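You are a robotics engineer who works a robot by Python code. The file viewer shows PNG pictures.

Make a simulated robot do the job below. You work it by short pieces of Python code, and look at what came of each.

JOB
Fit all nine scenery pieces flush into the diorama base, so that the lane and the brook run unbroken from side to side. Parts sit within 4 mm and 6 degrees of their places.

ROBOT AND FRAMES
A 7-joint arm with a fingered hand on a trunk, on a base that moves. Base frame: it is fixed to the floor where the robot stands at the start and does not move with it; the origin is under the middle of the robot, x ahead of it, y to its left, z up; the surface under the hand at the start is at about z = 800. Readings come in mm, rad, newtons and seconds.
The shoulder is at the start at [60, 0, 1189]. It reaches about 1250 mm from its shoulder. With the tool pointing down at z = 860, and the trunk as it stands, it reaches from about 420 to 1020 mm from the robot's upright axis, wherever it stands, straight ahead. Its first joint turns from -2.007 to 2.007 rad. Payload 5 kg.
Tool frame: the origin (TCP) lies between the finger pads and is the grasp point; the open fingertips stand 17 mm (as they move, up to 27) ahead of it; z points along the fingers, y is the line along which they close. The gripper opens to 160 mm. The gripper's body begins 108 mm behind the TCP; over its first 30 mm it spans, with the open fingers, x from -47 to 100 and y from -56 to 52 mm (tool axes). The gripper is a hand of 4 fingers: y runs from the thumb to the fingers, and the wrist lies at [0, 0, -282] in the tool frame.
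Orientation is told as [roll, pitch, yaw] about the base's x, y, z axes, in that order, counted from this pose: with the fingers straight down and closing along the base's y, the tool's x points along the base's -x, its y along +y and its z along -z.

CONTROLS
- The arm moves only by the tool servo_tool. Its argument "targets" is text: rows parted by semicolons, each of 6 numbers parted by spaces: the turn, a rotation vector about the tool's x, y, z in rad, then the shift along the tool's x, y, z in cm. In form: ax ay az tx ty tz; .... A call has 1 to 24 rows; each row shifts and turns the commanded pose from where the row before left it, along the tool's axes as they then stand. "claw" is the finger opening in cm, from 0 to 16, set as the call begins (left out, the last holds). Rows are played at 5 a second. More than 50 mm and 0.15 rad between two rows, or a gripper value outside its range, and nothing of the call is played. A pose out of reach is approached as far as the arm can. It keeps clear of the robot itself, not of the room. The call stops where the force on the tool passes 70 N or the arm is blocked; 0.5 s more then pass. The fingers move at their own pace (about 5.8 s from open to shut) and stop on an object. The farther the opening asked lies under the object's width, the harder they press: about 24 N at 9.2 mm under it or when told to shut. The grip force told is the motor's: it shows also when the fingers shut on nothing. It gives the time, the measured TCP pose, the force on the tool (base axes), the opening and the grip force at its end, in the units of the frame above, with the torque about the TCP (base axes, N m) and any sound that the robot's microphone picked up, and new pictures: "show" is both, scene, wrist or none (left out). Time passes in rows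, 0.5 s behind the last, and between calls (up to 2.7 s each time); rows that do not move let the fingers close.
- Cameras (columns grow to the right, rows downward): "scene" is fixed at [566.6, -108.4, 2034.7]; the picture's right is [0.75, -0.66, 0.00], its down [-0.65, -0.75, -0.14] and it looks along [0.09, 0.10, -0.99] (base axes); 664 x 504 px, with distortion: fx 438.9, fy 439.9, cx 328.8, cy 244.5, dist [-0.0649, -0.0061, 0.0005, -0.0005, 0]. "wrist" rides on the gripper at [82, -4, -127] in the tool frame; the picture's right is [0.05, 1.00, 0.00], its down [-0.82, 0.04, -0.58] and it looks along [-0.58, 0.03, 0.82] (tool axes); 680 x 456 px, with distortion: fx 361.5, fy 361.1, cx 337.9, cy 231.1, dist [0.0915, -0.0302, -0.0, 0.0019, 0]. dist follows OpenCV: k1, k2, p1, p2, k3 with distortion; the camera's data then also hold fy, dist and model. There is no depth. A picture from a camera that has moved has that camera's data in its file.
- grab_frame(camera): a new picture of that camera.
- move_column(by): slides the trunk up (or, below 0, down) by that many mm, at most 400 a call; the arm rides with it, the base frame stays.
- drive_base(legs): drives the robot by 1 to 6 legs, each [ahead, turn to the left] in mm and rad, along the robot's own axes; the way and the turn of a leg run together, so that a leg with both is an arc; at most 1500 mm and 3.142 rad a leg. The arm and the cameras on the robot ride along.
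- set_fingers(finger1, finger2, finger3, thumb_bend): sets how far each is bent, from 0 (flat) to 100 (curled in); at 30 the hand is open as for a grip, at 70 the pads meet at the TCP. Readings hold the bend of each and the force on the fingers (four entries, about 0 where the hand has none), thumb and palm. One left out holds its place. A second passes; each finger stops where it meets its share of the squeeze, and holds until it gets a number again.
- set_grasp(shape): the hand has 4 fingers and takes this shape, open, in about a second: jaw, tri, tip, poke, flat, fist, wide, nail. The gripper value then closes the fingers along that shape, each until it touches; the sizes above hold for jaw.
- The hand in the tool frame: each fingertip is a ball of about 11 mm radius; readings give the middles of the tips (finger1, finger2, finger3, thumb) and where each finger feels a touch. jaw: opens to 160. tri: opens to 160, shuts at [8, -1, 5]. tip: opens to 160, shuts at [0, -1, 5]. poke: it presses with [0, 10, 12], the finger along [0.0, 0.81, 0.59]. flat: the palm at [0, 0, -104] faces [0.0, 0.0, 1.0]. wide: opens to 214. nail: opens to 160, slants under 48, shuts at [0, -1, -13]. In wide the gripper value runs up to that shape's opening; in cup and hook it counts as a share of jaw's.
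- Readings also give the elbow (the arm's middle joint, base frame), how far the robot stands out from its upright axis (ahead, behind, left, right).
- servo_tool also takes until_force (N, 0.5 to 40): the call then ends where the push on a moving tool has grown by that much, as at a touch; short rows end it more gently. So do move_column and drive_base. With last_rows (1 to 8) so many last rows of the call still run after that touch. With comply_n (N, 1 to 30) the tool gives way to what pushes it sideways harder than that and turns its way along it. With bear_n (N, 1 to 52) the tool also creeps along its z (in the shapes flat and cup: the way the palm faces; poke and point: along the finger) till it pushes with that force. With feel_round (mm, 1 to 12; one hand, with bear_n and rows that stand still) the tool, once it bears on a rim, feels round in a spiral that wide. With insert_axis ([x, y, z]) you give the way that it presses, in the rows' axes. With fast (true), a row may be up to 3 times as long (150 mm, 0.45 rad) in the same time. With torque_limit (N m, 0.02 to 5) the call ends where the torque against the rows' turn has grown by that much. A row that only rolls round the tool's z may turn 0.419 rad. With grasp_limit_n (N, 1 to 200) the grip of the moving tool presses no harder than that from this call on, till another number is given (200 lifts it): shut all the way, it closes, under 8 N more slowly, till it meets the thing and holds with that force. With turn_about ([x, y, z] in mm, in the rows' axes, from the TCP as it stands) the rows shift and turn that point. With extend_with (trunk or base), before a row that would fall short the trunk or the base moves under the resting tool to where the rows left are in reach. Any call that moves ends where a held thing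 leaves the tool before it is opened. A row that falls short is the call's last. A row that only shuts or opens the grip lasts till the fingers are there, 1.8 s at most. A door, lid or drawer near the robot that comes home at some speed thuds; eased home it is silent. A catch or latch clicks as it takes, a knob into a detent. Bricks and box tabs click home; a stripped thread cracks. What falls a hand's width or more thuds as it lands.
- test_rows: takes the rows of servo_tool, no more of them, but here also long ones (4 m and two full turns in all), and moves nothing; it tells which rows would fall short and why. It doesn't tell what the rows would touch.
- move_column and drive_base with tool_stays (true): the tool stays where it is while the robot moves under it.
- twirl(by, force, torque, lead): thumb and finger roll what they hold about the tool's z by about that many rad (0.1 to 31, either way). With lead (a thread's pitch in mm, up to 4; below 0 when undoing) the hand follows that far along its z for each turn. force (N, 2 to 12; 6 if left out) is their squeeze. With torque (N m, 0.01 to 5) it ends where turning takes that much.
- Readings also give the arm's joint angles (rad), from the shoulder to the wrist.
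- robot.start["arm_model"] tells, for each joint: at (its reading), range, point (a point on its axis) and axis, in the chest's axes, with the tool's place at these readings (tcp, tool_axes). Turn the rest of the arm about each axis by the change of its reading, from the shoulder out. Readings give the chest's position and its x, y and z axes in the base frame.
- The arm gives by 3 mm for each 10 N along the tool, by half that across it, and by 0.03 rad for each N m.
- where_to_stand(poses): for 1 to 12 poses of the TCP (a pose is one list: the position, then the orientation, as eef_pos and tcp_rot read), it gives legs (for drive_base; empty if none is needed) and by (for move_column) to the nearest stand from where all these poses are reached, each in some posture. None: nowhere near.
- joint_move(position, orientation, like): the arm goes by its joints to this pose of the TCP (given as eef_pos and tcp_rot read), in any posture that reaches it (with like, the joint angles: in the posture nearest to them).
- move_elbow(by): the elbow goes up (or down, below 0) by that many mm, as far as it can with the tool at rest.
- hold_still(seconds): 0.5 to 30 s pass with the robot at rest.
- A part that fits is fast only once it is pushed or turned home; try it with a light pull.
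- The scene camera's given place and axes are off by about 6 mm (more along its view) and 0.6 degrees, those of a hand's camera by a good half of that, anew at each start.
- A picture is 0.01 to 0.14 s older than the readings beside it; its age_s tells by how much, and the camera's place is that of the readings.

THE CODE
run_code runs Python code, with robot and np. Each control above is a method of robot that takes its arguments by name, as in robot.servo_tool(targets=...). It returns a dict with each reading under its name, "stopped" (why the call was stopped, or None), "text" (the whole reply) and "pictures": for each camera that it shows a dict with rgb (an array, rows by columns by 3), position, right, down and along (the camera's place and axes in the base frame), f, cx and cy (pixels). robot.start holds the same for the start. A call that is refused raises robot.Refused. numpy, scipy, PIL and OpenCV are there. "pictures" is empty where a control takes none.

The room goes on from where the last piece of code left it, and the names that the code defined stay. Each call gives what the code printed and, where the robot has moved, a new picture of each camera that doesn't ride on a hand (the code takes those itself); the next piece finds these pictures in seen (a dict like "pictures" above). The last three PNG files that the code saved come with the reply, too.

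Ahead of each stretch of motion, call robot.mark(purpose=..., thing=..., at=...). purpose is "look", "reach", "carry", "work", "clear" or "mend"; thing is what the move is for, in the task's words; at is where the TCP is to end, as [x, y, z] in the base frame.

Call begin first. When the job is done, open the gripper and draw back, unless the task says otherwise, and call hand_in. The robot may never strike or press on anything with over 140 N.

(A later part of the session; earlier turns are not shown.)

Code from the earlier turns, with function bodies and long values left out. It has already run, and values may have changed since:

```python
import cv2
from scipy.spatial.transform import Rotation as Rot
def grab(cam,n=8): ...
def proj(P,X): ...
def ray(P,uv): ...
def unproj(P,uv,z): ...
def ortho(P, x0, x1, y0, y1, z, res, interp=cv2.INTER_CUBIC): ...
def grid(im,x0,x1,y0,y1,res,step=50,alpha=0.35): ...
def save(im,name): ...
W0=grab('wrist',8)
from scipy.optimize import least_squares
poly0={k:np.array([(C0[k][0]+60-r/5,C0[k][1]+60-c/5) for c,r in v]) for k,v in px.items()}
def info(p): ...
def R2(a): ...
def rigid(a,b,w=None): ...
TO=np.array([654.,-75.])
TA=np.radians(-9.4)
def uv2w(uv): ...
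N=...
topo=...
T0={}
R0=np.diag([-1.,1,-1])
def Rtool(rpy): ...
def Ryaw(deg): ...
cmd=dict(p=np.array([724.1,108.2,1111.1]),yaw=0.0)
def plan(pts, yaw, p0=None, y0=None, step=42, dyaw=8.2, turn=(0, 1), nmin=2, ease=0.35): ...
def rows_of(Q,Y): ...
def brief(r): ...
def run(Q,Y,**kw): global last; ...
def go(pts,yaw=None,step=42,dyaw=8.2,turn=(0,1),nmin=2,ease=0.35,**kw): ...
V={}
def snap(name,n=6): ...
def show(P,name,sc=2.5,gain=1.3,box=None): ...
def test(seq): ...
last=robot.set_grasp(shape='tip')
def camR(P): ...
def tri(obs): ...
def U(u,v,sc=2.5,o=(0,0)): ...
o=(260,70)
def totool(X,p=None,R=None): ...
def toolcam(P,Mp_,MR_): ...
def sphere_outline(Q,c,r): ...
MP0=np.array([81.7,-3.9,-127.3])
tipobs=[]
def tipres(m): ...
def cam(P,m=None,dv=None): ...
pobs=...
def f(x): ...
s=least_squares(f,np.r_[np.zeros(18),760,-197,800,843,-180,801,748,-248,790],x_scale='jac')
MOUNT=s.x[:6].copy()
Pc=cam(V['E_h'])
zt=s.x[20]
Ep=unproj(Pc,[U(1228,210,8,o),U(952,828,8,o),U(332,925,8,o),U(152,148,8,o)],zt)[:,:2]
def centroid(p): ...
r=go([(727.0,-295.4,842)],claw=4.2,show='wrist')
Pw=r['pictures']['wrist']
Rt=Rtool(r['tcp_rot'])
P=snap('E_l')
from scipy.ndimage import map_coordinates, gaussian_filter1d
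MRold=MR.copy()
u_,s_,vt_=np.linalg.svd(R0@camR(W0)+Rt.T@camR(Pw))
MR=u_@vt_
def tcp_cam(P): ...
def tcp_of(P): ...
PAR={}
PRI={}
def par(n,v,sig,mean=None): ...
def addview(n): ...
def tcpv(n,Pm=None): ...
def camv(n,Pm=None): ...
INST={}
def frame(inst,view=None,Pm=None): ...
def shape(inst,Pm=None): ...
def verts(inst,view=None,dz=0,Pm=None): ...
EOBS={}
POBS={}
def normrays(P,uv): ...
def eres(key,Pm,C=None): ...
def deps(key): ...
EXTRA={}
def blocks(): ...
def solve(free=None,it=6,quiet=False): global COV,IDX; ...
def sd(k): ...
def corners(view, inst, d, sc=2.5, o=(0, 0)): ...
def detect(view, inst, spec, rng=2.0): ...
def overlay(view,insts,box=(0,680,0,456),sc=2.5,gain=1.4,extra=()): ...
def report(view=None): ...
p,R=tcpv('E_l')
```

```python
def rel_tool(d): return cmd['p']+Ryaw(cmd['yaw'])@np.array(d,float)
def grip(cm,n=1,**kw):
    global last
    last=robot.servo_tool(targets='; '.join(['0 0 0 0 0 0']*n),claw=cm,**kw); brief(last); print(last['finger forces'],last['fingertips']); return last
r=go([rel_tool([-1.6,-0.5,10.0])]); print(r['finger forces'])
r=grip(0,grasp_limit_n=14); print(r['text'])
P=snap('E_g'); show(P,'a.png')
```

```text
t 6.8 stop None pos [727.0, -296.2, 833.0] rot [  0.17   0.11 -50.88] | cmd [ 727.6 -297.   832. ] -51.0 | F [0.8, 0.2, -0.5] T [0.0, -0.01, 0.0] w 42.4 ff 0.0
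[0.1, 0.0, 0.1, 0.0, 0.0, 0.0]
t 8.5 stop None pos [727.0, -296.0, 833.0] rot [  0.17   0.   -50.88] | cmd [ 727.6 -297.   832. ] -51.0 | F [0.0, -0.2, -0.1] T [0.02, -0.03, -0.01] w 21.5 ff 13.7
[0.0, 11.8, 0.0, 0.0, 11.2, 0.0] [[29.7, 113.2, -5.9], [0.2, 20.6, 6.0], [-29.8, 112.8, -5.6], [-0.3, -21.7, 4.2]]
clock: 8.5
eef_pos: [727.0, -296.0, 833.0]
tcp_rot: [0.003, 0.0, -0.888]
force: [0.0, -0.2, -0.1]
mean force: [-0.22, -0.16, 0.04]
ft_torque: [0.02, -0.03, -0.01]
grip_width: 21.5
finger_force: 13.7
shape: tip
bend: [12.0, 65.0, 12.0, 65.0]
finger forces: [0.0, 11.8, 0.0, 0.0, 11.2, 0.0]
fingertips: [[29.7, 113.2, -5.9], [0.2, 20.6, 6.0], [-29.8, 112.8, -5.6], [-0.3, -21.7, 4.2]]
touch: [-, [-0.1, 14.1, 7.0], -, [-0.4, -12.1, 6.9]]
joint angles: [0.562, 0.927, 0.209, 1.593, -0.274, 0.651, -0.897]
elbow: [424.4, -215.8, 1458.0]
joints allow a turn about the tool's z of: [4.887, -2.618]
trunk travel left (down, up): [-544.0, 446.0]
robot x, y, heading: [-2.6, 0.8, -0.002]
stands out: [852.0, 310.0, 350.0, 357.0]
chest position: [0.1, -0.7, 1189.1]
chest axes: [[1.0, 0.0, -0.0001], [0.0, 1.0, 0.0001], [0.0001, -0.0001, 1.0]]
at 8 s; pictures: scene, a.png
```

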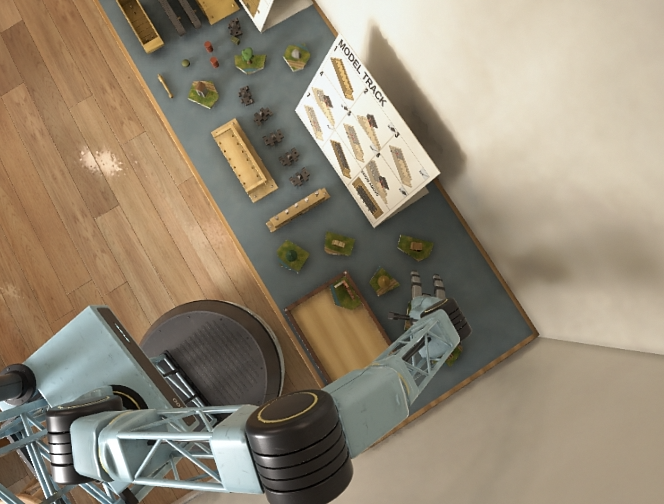

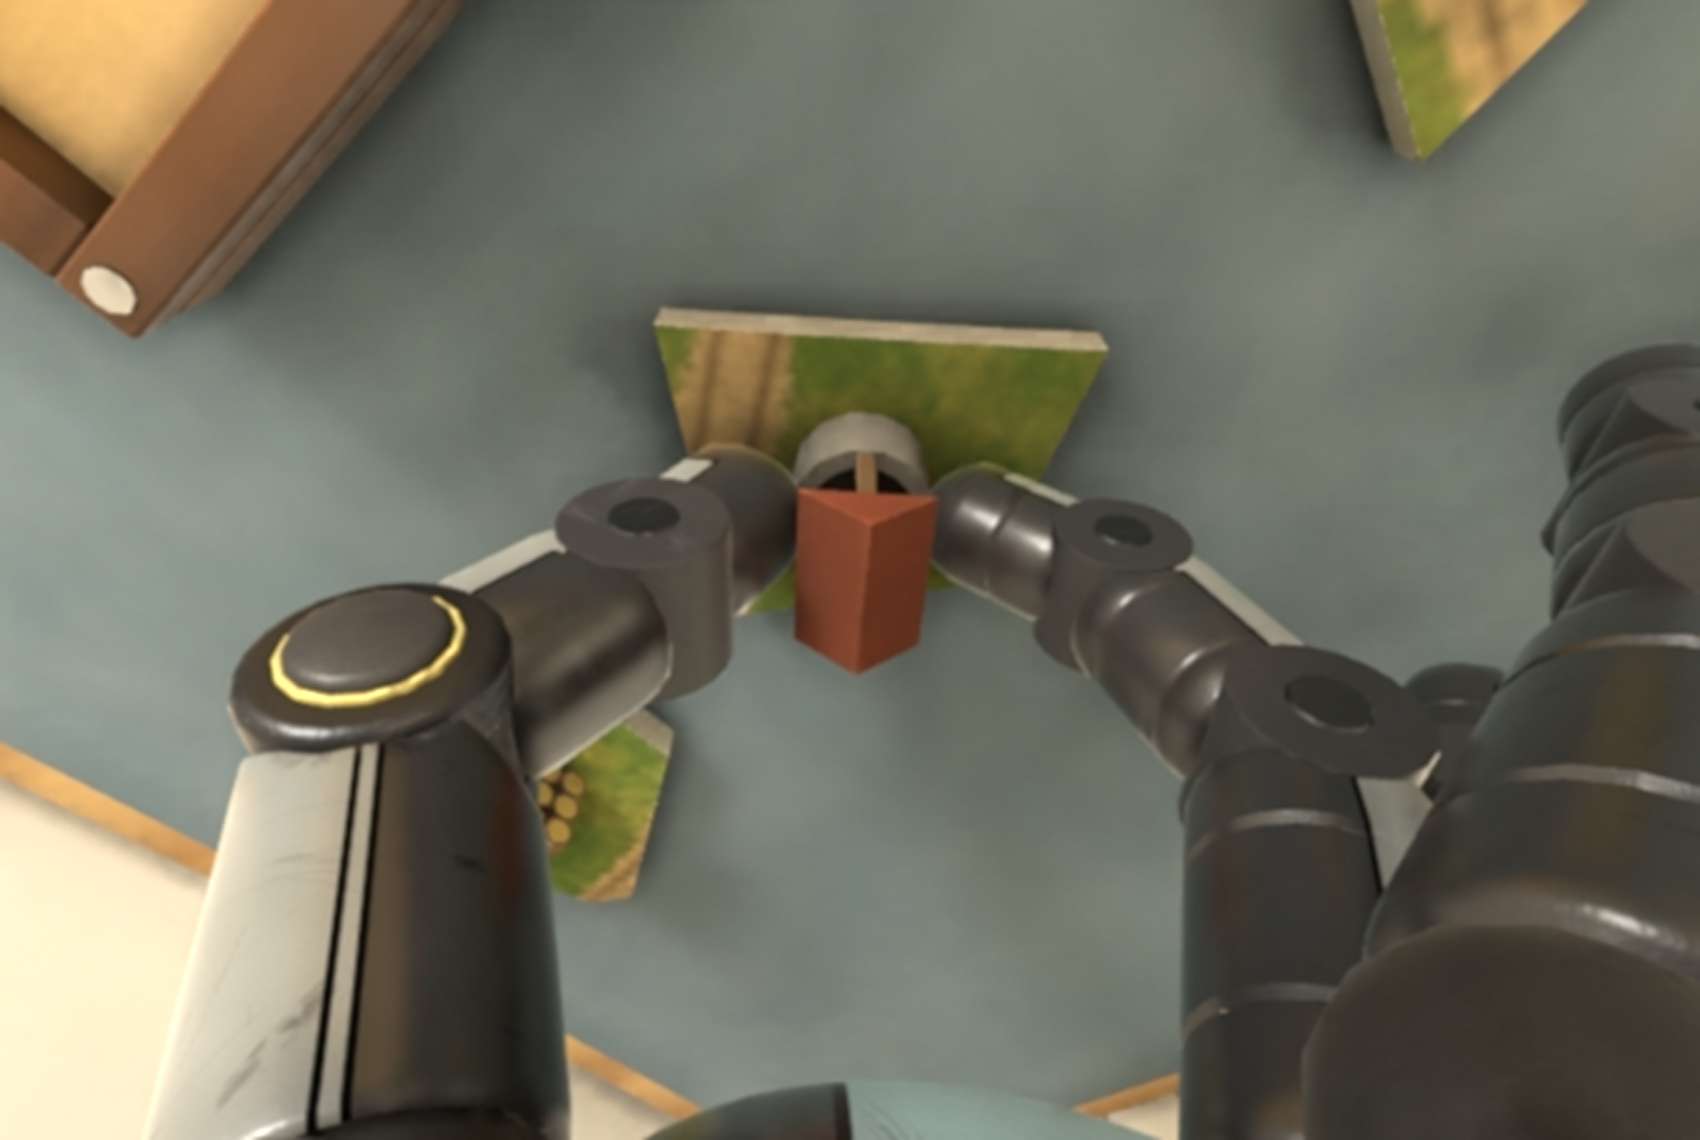

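```python
def wrap(a): return (a+180)%360-180
def nominal(k):
    q=np.array([N[n] for n in topo[k]],float)[:,::-1]*-1; th,t=rigid(shape(k),q); return np.r_[t,th]
def tray2w(q):
    T=PAR['p:tray']; return np.r_[T[:2]+R2(T[2])@q[:2],T[2]+q[2]]
g=tray2w(nominal('E')); yaw=cmd['yaw']+wrap(np.degrees(g[2]-PAR['p:E'][2])); print(g,yaw,PAR['x:screwTR'])
robot.mark(purpose='carry',thing='scenery piece with the well',at=[float(g[0]),float(g[1]),840])
r=go([(728,-297,905),(650,-205,915),(g[0]-2,g[1]-1,905)],yaw,step=32,turn=(0.2,1))
print(r['finger forces'])
P=snap('E_c'); show(P,'a.png')
```

```text
[ 5.57354356e+02 -8.73286521e+01 -1.64085804e-01] -97.8511011710543 [ 618.79146879 -342.07550864  824.18462534]
t 12.1 stop None pos [555.8, -89.2, 904.7] rot [ 0.00e+00  6.00e-02 -9.78e+01] | cmd [555.4 -88.3 905. ] -97.85 | F [0.1, -0.6, -1.0] T [-0.01, -0.03, -0.02] w 13.1 ff 14.1
[0.0, 18.8, 0.0, 0.0, 14.2, 0.1]
at 12 s; pictures: scene, a.png
```

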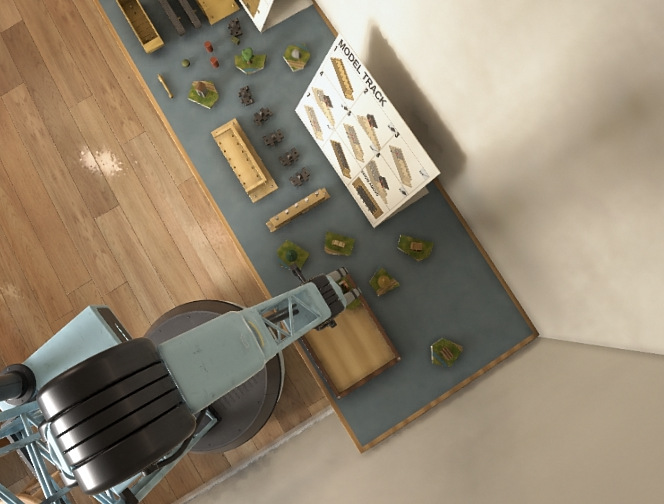

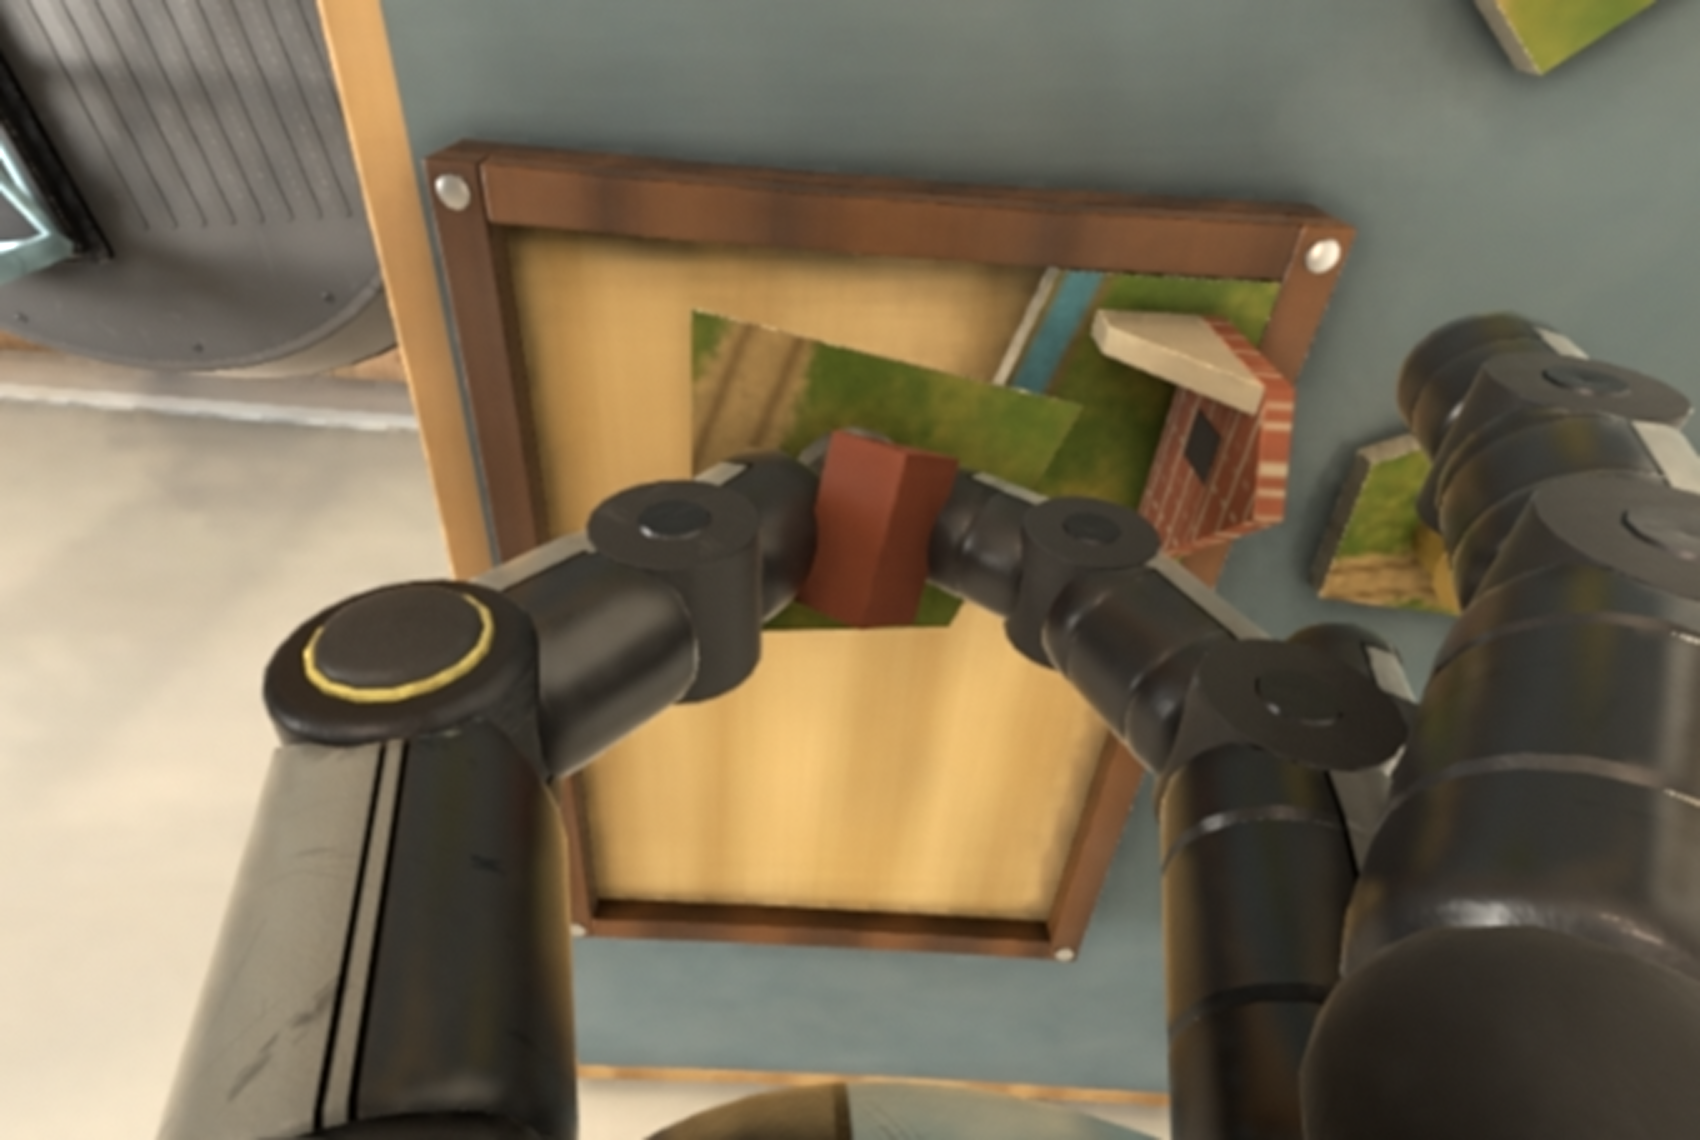

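```python
P1=V['E_c']; P2=grab('wrist',6); print(np.abs(P1['rgb']-P2['rgb']).mean(),P1['position'],P2['position']); print(last['text'])
show(P2,'a.png',6,1.4,(250,560,70,280)); show(P1,'b.png',6,1.4,(250,560,70,280))
```

```text
1.508085 [ 563.8   -6.4 1032.3] [ 563.8   -6.4 1032.3]
clock: 12.1
eef_pos: [555.8, -89.2, 904.7]
tcp_rot: [0.0, 0.001, -1.707]
force: [0.1, -0.6, -1.0]
ft_torque: [-0.01, -0.03, -0.02]
grip_width: 13.1
finger_force: 14.1
shape: tip
bend: [27.0, 68.0, 27.0, 67.0]
finger forces: [0.0, 18.8, 0.0, 0.0, 14.2, 0.1]
fingertips: [[29.9, 94.1, 4.5], [-0.1, 15.5, 5.3], [-30.0, 94.2, 4.7], [-0.4, -16.0, 2.4]]
touch: [-, [-0.2, 14.3, 6.0], -, [-0.7, -10.9, 0.7]]
joint angles: [0.185, 0.532, 0.009, 2.224, -0.003, 0.386, -0.037]
elbow: [344.6, -52.7, 1595.4]
joints allow a turn about the tool's z of: [4.014, -4.014]
trunk travel left (down, up): [-544.0, 446.0]
robot x, y, heading: [-2.6, 0.8, -0.002]
stands out: [668.0, 310.0, 350.0, 350.0]
chest position: [-0.0, -0.3, 1189.1]
chest axes: [[1.0, 0.0, -0.0001], [0.0, 1.0, -0.0003], [0.0001, 0.0003, 1.0]]
at 12 s; pictures: a.png, b.png
```

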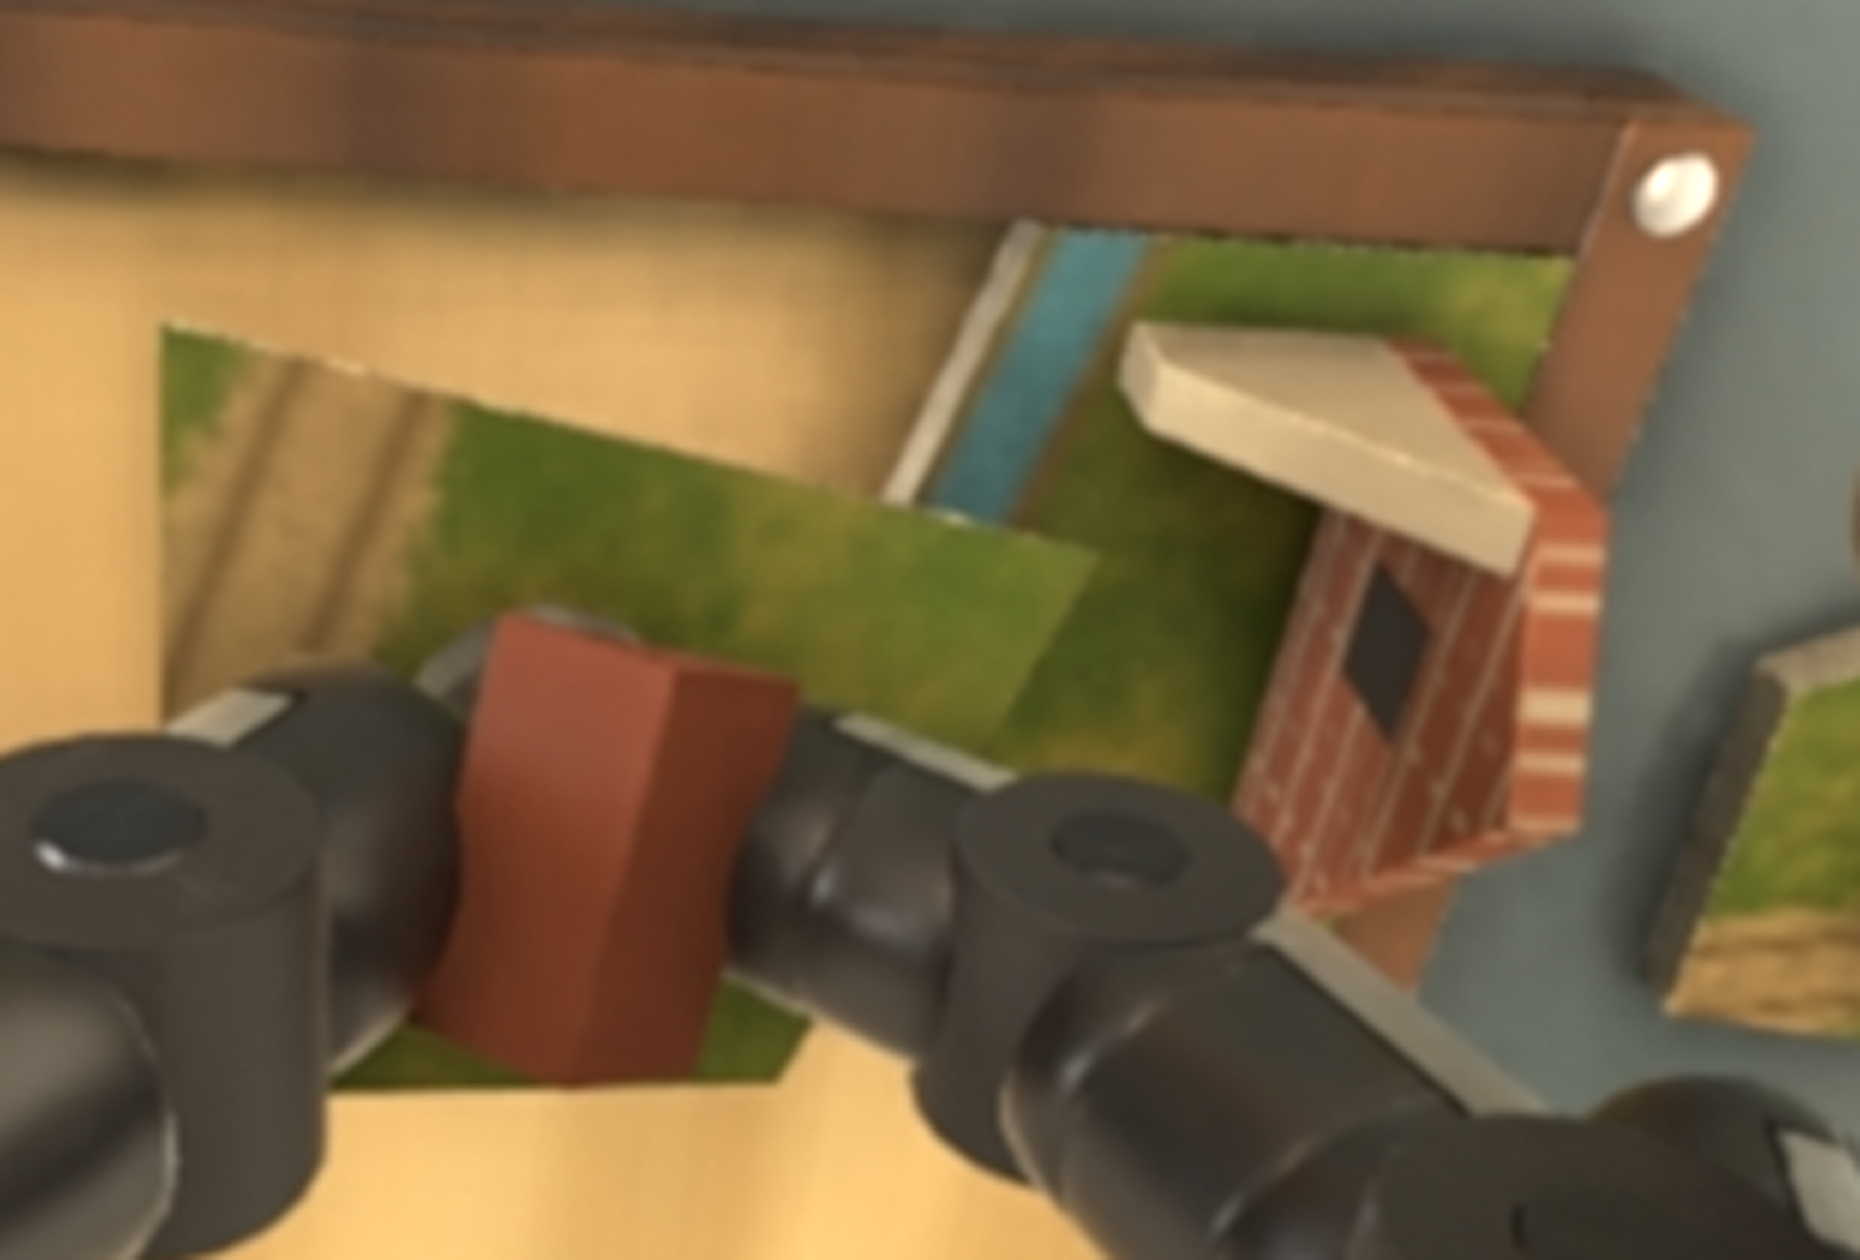

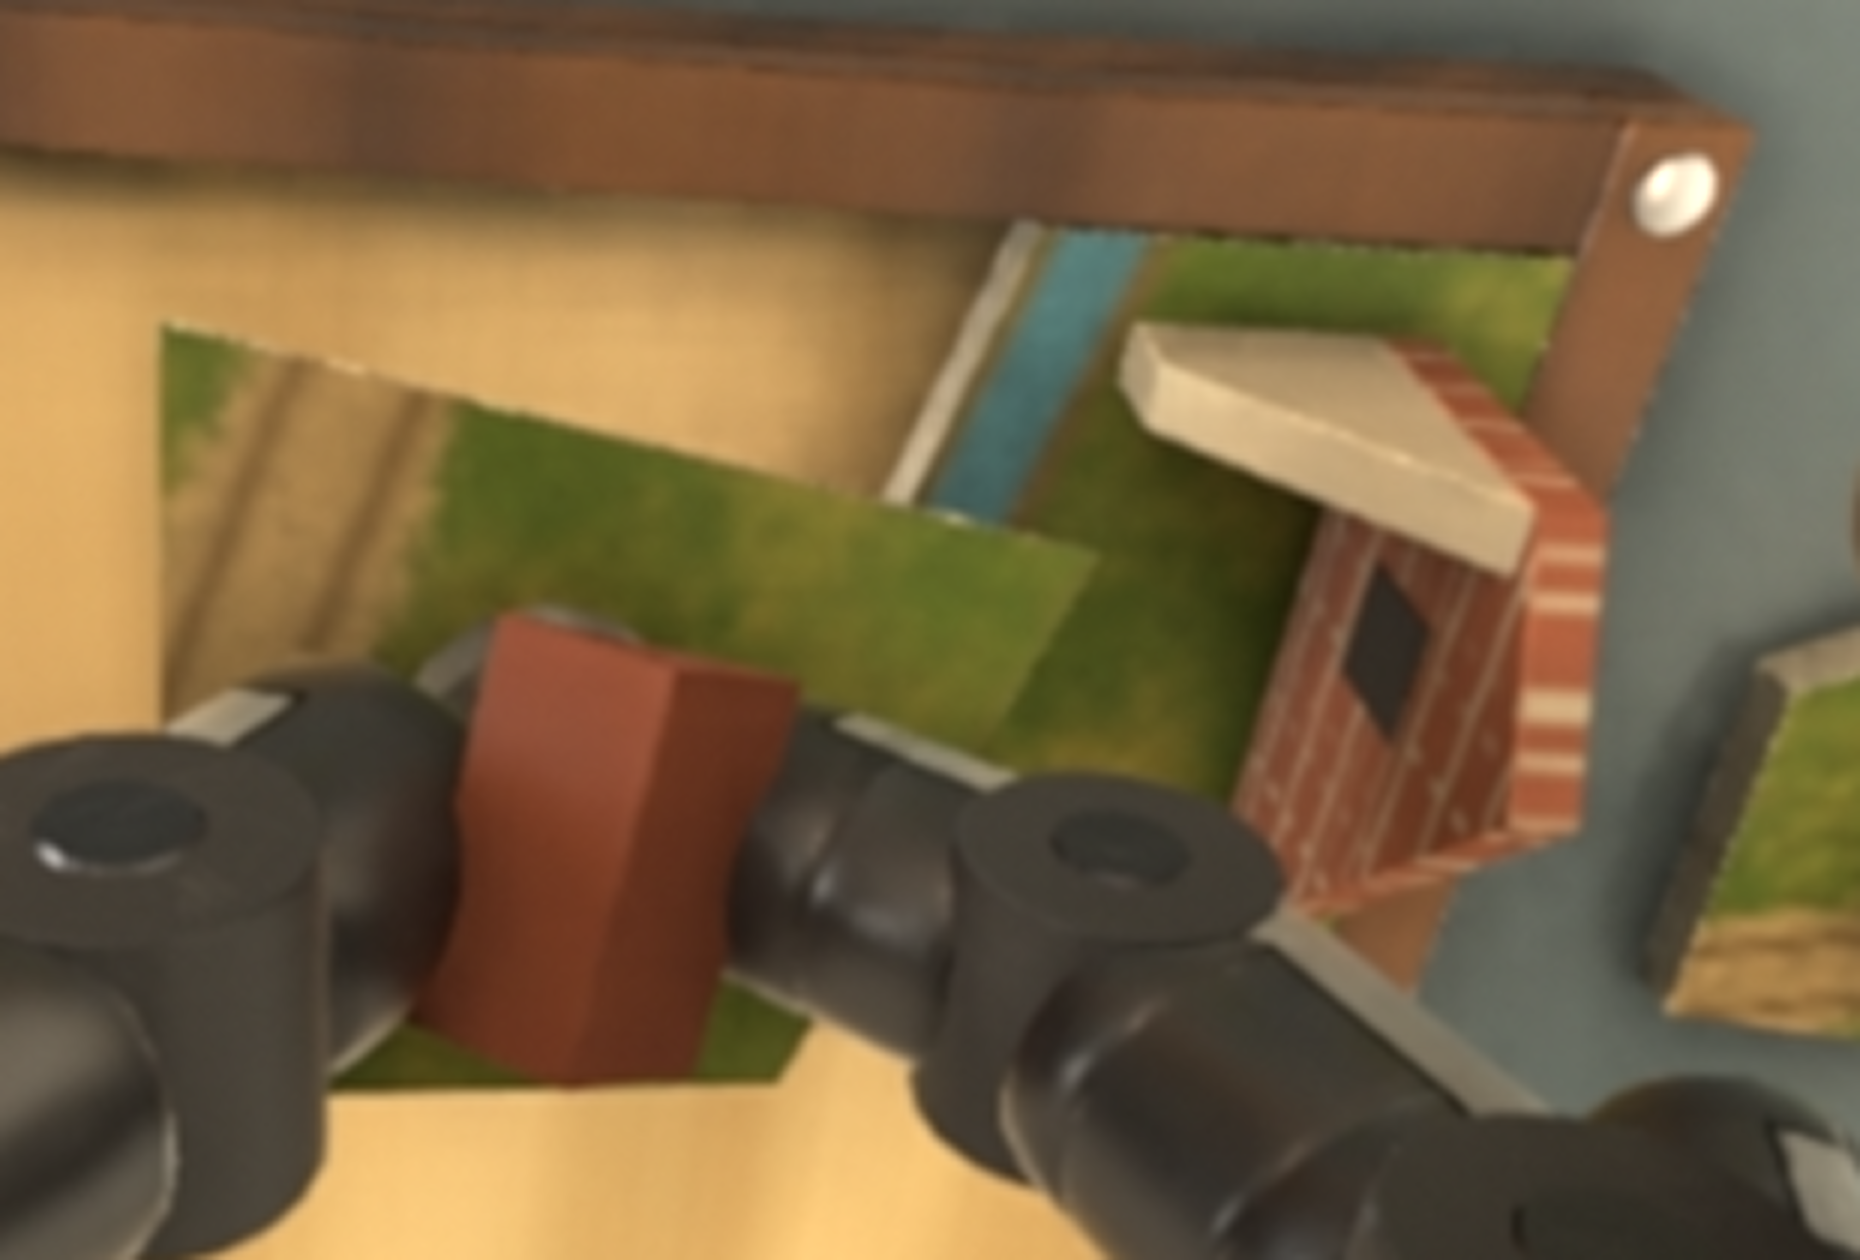

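```python
par('dim',[264,182,12],[10,10,3]); INST['in']=dict(shape='in',kind='tray',z='zr'); INST['out']=dict(shape='out',kind='tray',z='zr'); INST['X']=dict(shape='X',kind='tray'); par('zr',[821],10)
EXTRA['flush']=(['zr','zb'],lambda Pm:(Pm['zr']-Pm['zb'])/0.3)
def hold(name,k,view,src=None):
    p,R=tcpv(view); c,Rk=frame(src or k); Rl=R0@R.T@Rk
    par('p:'+name,[*((c-p)@R),0,0,np.arctan2(Rl[1,0],Rl[0,0])],[10,10,10,.3,.3,.3]); INST[name]=dict(shape=k,kind='held')
addview('E_g'); addview('E_c')
corners('E_g','C',{1:(1425,160)}); POBS[('E_g','screwTR')]=np.array(U(108,290))
corners('E_g','out',{1:(133,338)}); corners('E_l','out',{1:(162,334)}); corners('E_h','out',{1:(335,222)})
corners('E_g','in',{1:(82,240)}); corners('E_l','in',{1:(116,240)}); corners('E_h','in',{1:(311,149)})
hold('Eh','E','E_g')
o=(250,70)
corners('E_c','Eh',{3:(162,322),0:(1100,552),1:(778,1080)},6,o)
corners('E_c','out',{0:(1356,230),3:(425,159),1:(1078,963)}); corners('E_c','in',{0:(1281,280),3:(489,222),2:(588,920),1:(1053,943)})
corners('E_c','B',{2:(1541,74)}); corners('E_c','C',{3:(1368,463),2:(1319,597)})
POBS[('E_c','screwTR')]=np.array(U(1064,954))
corners('E_c','X',{0:(1572,260),4:(1042,228)},6,o)
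solve(it=12); report(['E_c','E_g']); print(PAR['dim'],PAR['p:tray'],PAR['p:Eh'][:3],np.degrees(PAR['p:Eh'][3:]))
save(overlay('E_c',['Eh','in','out','X','B','C']),'a.png'); save(overlay('E_g',['E','in','out','C','F']),'b.png')
```

```text
cost 61.0 mount [ 3.4102e+00 -9.3730e-01 -4.5828e+00  8.5000e-03 -4.3000e-03  2.2000e-03] zt [810.7] th [8.8] zb [824.6]
('E_g', 'C') 0:-0.19(1) 1:1.25(1)
('E_g', 'out') 0:-0.20(1) 1:0.08(1)
('E_g', 'in') 0:0.18(1) 1:-5.28(1)
('E_c', 'Eh') 0:0.03(2) 1:-0.03(1) 2:0.05(1) 3:0.01(2)
('E_c', 'out') 0:-0.35(2) 1:-0.46(1) 2:0.24(1) 3:-0.11(2)
('E_c', 'in') 0:0.56(2) 1:-0.20(2) 2:-1.15(2) 3:0.04(2)
('E_c', 'B') 1:0.37(1) 2:-0.06(1)
('E_c', 'C') 1:0.12(1) 2:-0.55(2) 3:-1.40(1)
('E_c', 'X') 0:0.05(1) 3:0.08(1) 4:0.03(2)
[259.07036272 178.94600374  11.38050114] [ 6.54606102e+02 -7.85485465e+01 -1.56289271e-01] [-4.73168256 -0.13002935 23.35047754] [-13.1127344  -14.45611122  75.57429493]
at 12 s; pictures: a.png, b.png
```

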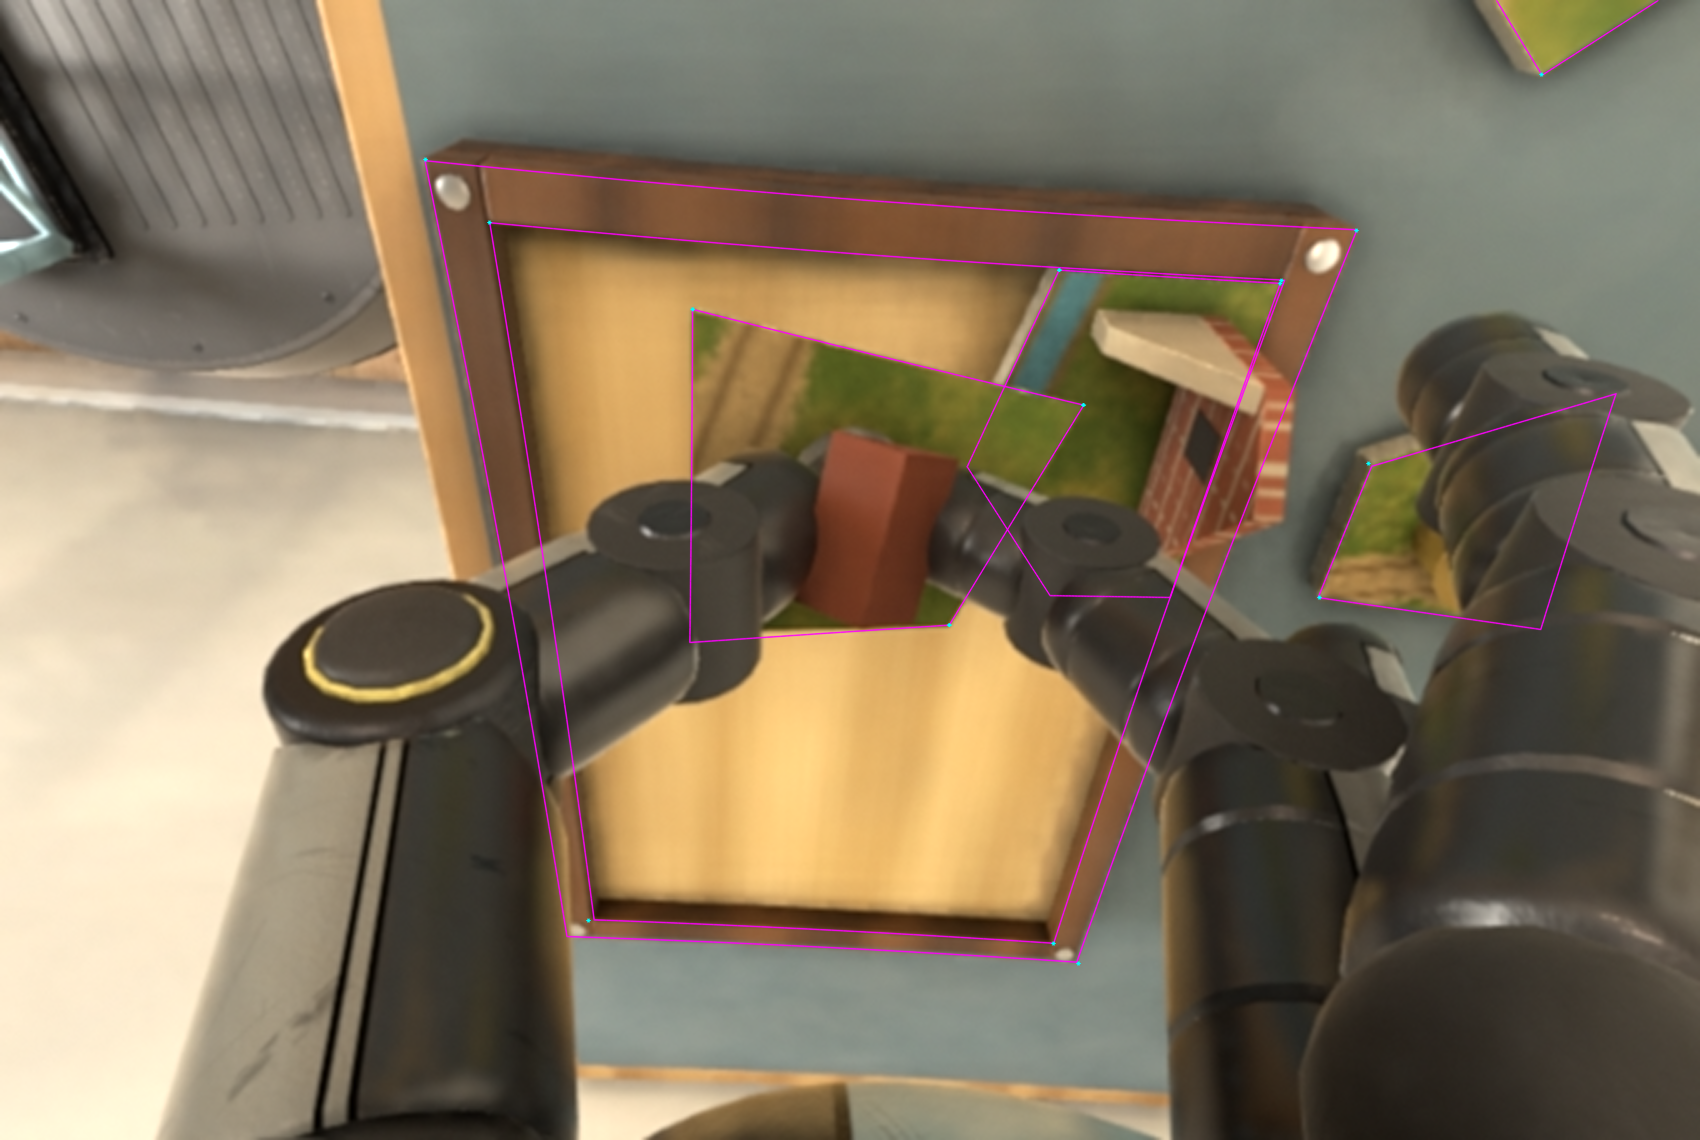

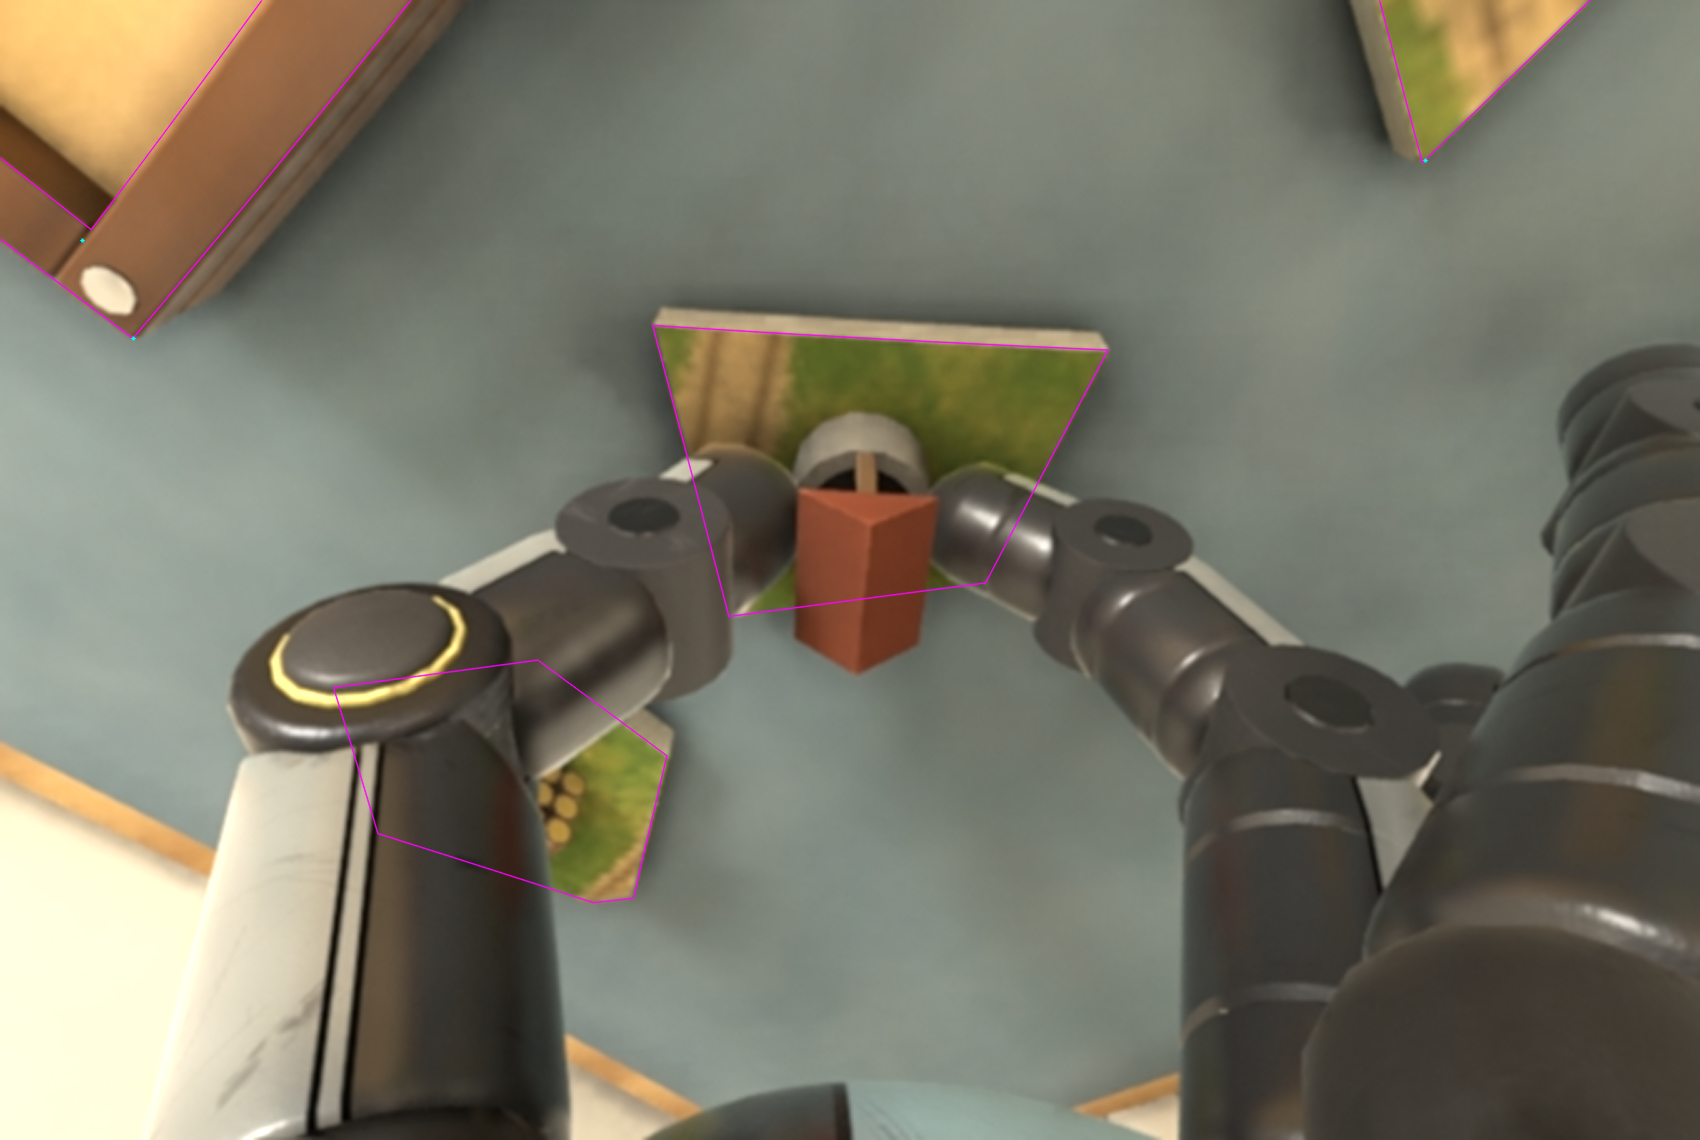

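```python
FEAT=dict(E=(13,16,44),C=(17,17,42),B=(8,19,26),D=(12,16,36),F=(13,18,25),A=(17,17,55),G=(15,15,55),H=(18,18,60),I=(15,15,28))
def featpts(inst,view):
    k=INST[inst]['shape']; p,R=frame(inst,view)
    if k=='X': return p+np.array([[-8,-8,0],[-8,-70,0],[-15,-70,0],[-40,-8,0],[-40,-15,0],[-8,-8,RUINH],[-15,-8,RUINH],[-8,-42,RUINH],[-15,-42,RUINH],[-8,-70,12]])@R.T
    a,b_,h=FEAT[k]; c=centroid(shape(inst)); t=np.linspace(0,2*np.pi,16,endpoint=False); e=1 if k in 'ACHI' else .4
    q=c+np.c_[a*np.sign(np.cos(t))*np.abs(np.cos(t))**e,b_*np.sign(np.sin(t))*np.abs(np.sin(t))**e]
    return p+np.vstack([np.c_[q,np.zeros(16)],np.c_[q,np.full(16,h*(.8 if k in 'EDGHI' else .55 if k in 'CA' else 1))],np.c_[c+(q-c)*(.2 if k in 'CAG' else .7),np.full(16,h)]])@R.T
RUINH=42
def fingermask(P):
    im=cv2.GaussianBlur(P['rgb'],(0,0),1.2); r,g,b_=im[...,0],im[...,1],im[...,2]; sat=(im.max(2)-im.min(2))/(im.max(2)+12)
    m=((sat<0.30)&(r>g-1.5)).astype(np.uint8); K=lambda n:cv2.getStructuringElement(cv2.MORPH_ELLIPSE,(n,n))
    m=cv2.morphologyEx(cv2.morphologyEx(m,cv2.MORPH_CLOSE,K(3)),cv2.MORPH_OPEN,K(13)); m[:168,:540]=0
    return cv2.dilate(cv2.morphologyEx(m,cv2.MORPH_CLOSE,K(15)),K(9))
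def setmask(view,insts):
    C=camv(view); fm=fingermask(V[view]); occ=[]
    def hull(X):
        m=np.zeros((456,680),np.uint8); dd=X-C['position']; X=X[dd@C['along']>0.55*np.linalg.norm(dd,axis=1)]
        if len(X)>2: cv2.fillConvexPoly(m,cv2.convexHull(np.int32(np.round(proj(C,X)))),1)
        return cv2.dilate(m,np.ones((7,7),np.uint8))
    for i in insts:
        if i in('in','out'): continue
        held=INST[i]['kind']=='held'; occ.append((None,held,hull(featpts(i,view))))
        if held: occ.append((i,True,hull(np.vstack([verts(i,view),verts(i,view,-9)]))))
    def mk(p,Xs,inst):
        m=fm.copy()
        for own,held,h in occ:
            if own!=inst: m|=h
        return m[np.int32(p[:,1]+.5),np.int32(p[:,0]+.5)]==0
    V[view]['mask']=mk; V[view]['insts']=list(insts)
def edgepts(view,inst,d,sc=2.5,o=(0,0),add=True):
    uv=[];e=[]
    if add and (view,inst) in EOBS: uv=list(EOBS[(view,inst)]['uv']); e=list(EOBS[(view,inst)]['e'])
    for i,qs in d.items():
        for q in qs: uv.append(U(*q,sc,o)); e.append(i)
    EOBS[(view,inst)]=dict(uv=np.array(uv),d=normrays(V[view],uv),e=np.array(e),low=np.zeros(len(e)),w=np.ones(len(e)))
def facing(view,inst):
    # how wide each side face shows, in px (below 0: hidden)
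    C=camv(view); X=verts(inst,view); Y=verts(inst,view,-PAR['th'][0]); out=[]
    for i in range(len(X)):
        A,B=X[i],X[(i+1)%len(X)]; n=np.cross(A-C['position'],B-C['position']); n/=np.linalg.norm(n); m=(Y[i]+Y[(i+1)%len(X)])/2-C['position']; out.append(-361*n@m/np.linalg.norm(m))
    return np.array(out)
def auto(view,inst,rng=1.5,skip=()):
    fc=facing(view,inst); n=len(fc)
    if inst=='in': spec={i:0 for i in range(4) if fc[i]>0}
    elif inst=='out': spec={i:0 for i in range(4) if fc[i]<0}
    else: spec={i:0 for i in range(n)}
    detect(view,inst,{i:v for i,v in spec.items() if i not in skip},rng)
edgepts('E_c','Eh',{1:[(340,1094)],2:[(162,715)]},6,(250,70)); solve(it=10)
print(facing('E_c','in').round(1),facing('E_l','E').round(1))
setmask('E_c',['Eh','X','B','C'])
for v in('E_h','E_l','E_g'): setmask(v,['E','C','D','F'])
for _ in range(2):
    for i in ['Eh','B','C','out']: auto('E_c',i)
    detect('E_c','in',{3:[(0,.66)],0:[(.4,1)],1:0,2:0},2); detect('E_c','X',{3:0,103:0},1.5)
    for v in('E_h','E_l','E_g'):
        detect(v,'in',{0:0,1:0},2); auto(v,'out'); auto(v,'F')
    auto('E_g','C'); solve()
report(); print(PAR['dim'],sd('dim'),PAR['p:tray'],PAR['p:Eh'][:3],np.degrees(PAR['p:Eh'][3:]),sd('p:Eh'))
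C=camv('E_c'); T=PAR['p:tray']
def w2tray(X): T=PAR['p:tray']; return (np.asarray(X)[...,:2]-T[:2])@R2(T[2])
o=(250,70)
print('ruin feet',w2tray(unproj(C,[U(1135,322,6,o),U(1445,343,6,o),U(1232,810,6,o)],PAR['zb'][0])).round(1))
for h in (30,35,40,45,50): print(h,w2tray(unproj(C,[U(1608,515,6,o),U(1532,507,6,o),U(1580,832,6,o),U(1510,577,6,o)],PAR['zb'][0]+h)).round(1).tolist())
save(overlay('E_c',['Eh','in','out','X','B','C'],(150,680,0,400),3.5),'a.png'); save(V['E_c']['rgb']*(1+fingermask(V['E_c'])[...,None]*np.array([1,0,0])),'b.png')
```

```text
cost 61.2 mount [ 3.4277e+00 -9.3640e-01 -4.6024e+00  8.5000e-03 -4.4000e-03  2.2000e-03] zt [810.7] th [8.8] zb [824.7]
[-4.5 -6.8 -3.6  3.7] [-5.8 -8.9 -4.2  6.1]
cost 109.4 mount [ 3.1350e+00 -1.2806e+00 -4.6296e+00  7.1000e-03 -2.9000e-03  1.0000e-03] zt [809.9] th [8.8] zb [823.4]
cost 107.7 mount [ 3.0950e+00 -1.2852e+00 -4.6215e+00  7.1000e-03 -2.7000e-03  1.0000e-03] zt [809.9] th [8.8] zb [823.3]
('E_h', 'E') 0:-0.00(52) 1:0.04(17) 2:-0.05(61) 3:-0.15(82) 103:-0.44(82)
('E_l', 'E') 0:-0.00(26) 1:-0.03(22) 2:0.04(38) 3:0.18(111) 103:-0.11(107)
('start', 'C') 0:-0.16(44) 1:-0.05(27) 2:-0.04(16) 3:0.09(39) 103:-0.25(40)
('E_h', 'C') 0:0.03(33) 1:-0.06(26)
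('E_l', 'C') 0:0.07(66) 1:0.05(46) 101:0.15(46)
('start', 'B') 0:0.00(45) 1:-0.00(31) 2:0.02(23) 4:-0.02(18)
('start', 'D') 0:-0.00(12) 2:0.15(8) 3:-0.31(19) 4:0.06(18) 104:-0.20(18)
('E_h', 'D') 1:0.01(33) 2:-0.14(25) 3:0.08(63) 102:0.73(24) 103:0.17(78)
('E_h', 'F') 0:-0.02(31) 1:-0.03(4) 2:-0.07(10) 5:-0.09(8)
('E_l', 'F') 0:0.04(33) 1:0.01(6) 2:0.05(8) 5:0.04(13)
('E_g', 'C') 0:-0.03(63) 1:-0.04(8)
('E_g', 'out') 1:-0.12(46)
('E_l', 'out') 1:-0.03(63)
('E_h', 'out') 1:-0.06(54)
('E_g', 'in') 0:0.01(83) 1:0.13(33)
('E_l', 'in') 0:-0.01(90) 1:0.08(50)
('E_h', 'in') 0:-0.11(37) 1:0.00(11)
('E_c', 'Eh') 0:0.00(25) 1:-0.00(15) 2:0.00(38) 3:-0.00(98)
('E_c', 'out') 0:-0.01(104) 1:-0.06(131) 2:0.35(83)
('E_c', 'in') 0:0.05(75) 1:-0.02(119) 2:-0.84(111) 3:0.01(101)
('E_c', 'B') 1:-0.00(30) 2:-0.01(19)
('E_c', 'C') 1:0.09(29) 2:0.02(23) 3:-0.03(13)
('E_c', 'X') 3:0.07(27) 103:-0.36(30)
('E_g', 'F') 0:-0.03(34) 1:0.02(6) 2:0.04(7) 5:0.05(7)
[259.32639836 180.30955867  11.4684678 ] [0.60666557 0.46790802 0.07853629] [ 6.55271105e+02 -7.93458179e+01 -1.58476235e-01] [-6.1293484  -0.44423094 26.89590115] [ -8.09883261 -15.76453628  76.86863813] [1.57661732 1.5027842  1.30347667 0.02807454 0.03107023 0.03422249]
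ruin feet [[-40.3  -8.7]
 [ -9.9  -8.9]
 [-16.1 -62.8]]
30 [[-4.1, -13.5], [-10.8, -13.2], [5.2, -45.6], [-10.4, -19.8]]
35 [[-6.8, -11.5], [-13.3, -11.2], [2.2, -42.8], [-12.9, -17.7]]
40 [[-9.5, -9.5], [-15.8, -9.2], [-0.7, -39.9], [-15.5, -15.5]]
45 [[-12.2, -7.6], [-18.4, -7.2], [-3.7, -37.1], [-18.0, -13.4]]
50 [[-14.9, -5.6], [-20.9, -5.3], [-6.7, -34.2], [-20.5, -11.2]]
at 12 s; pictures: a.png, b.png
```

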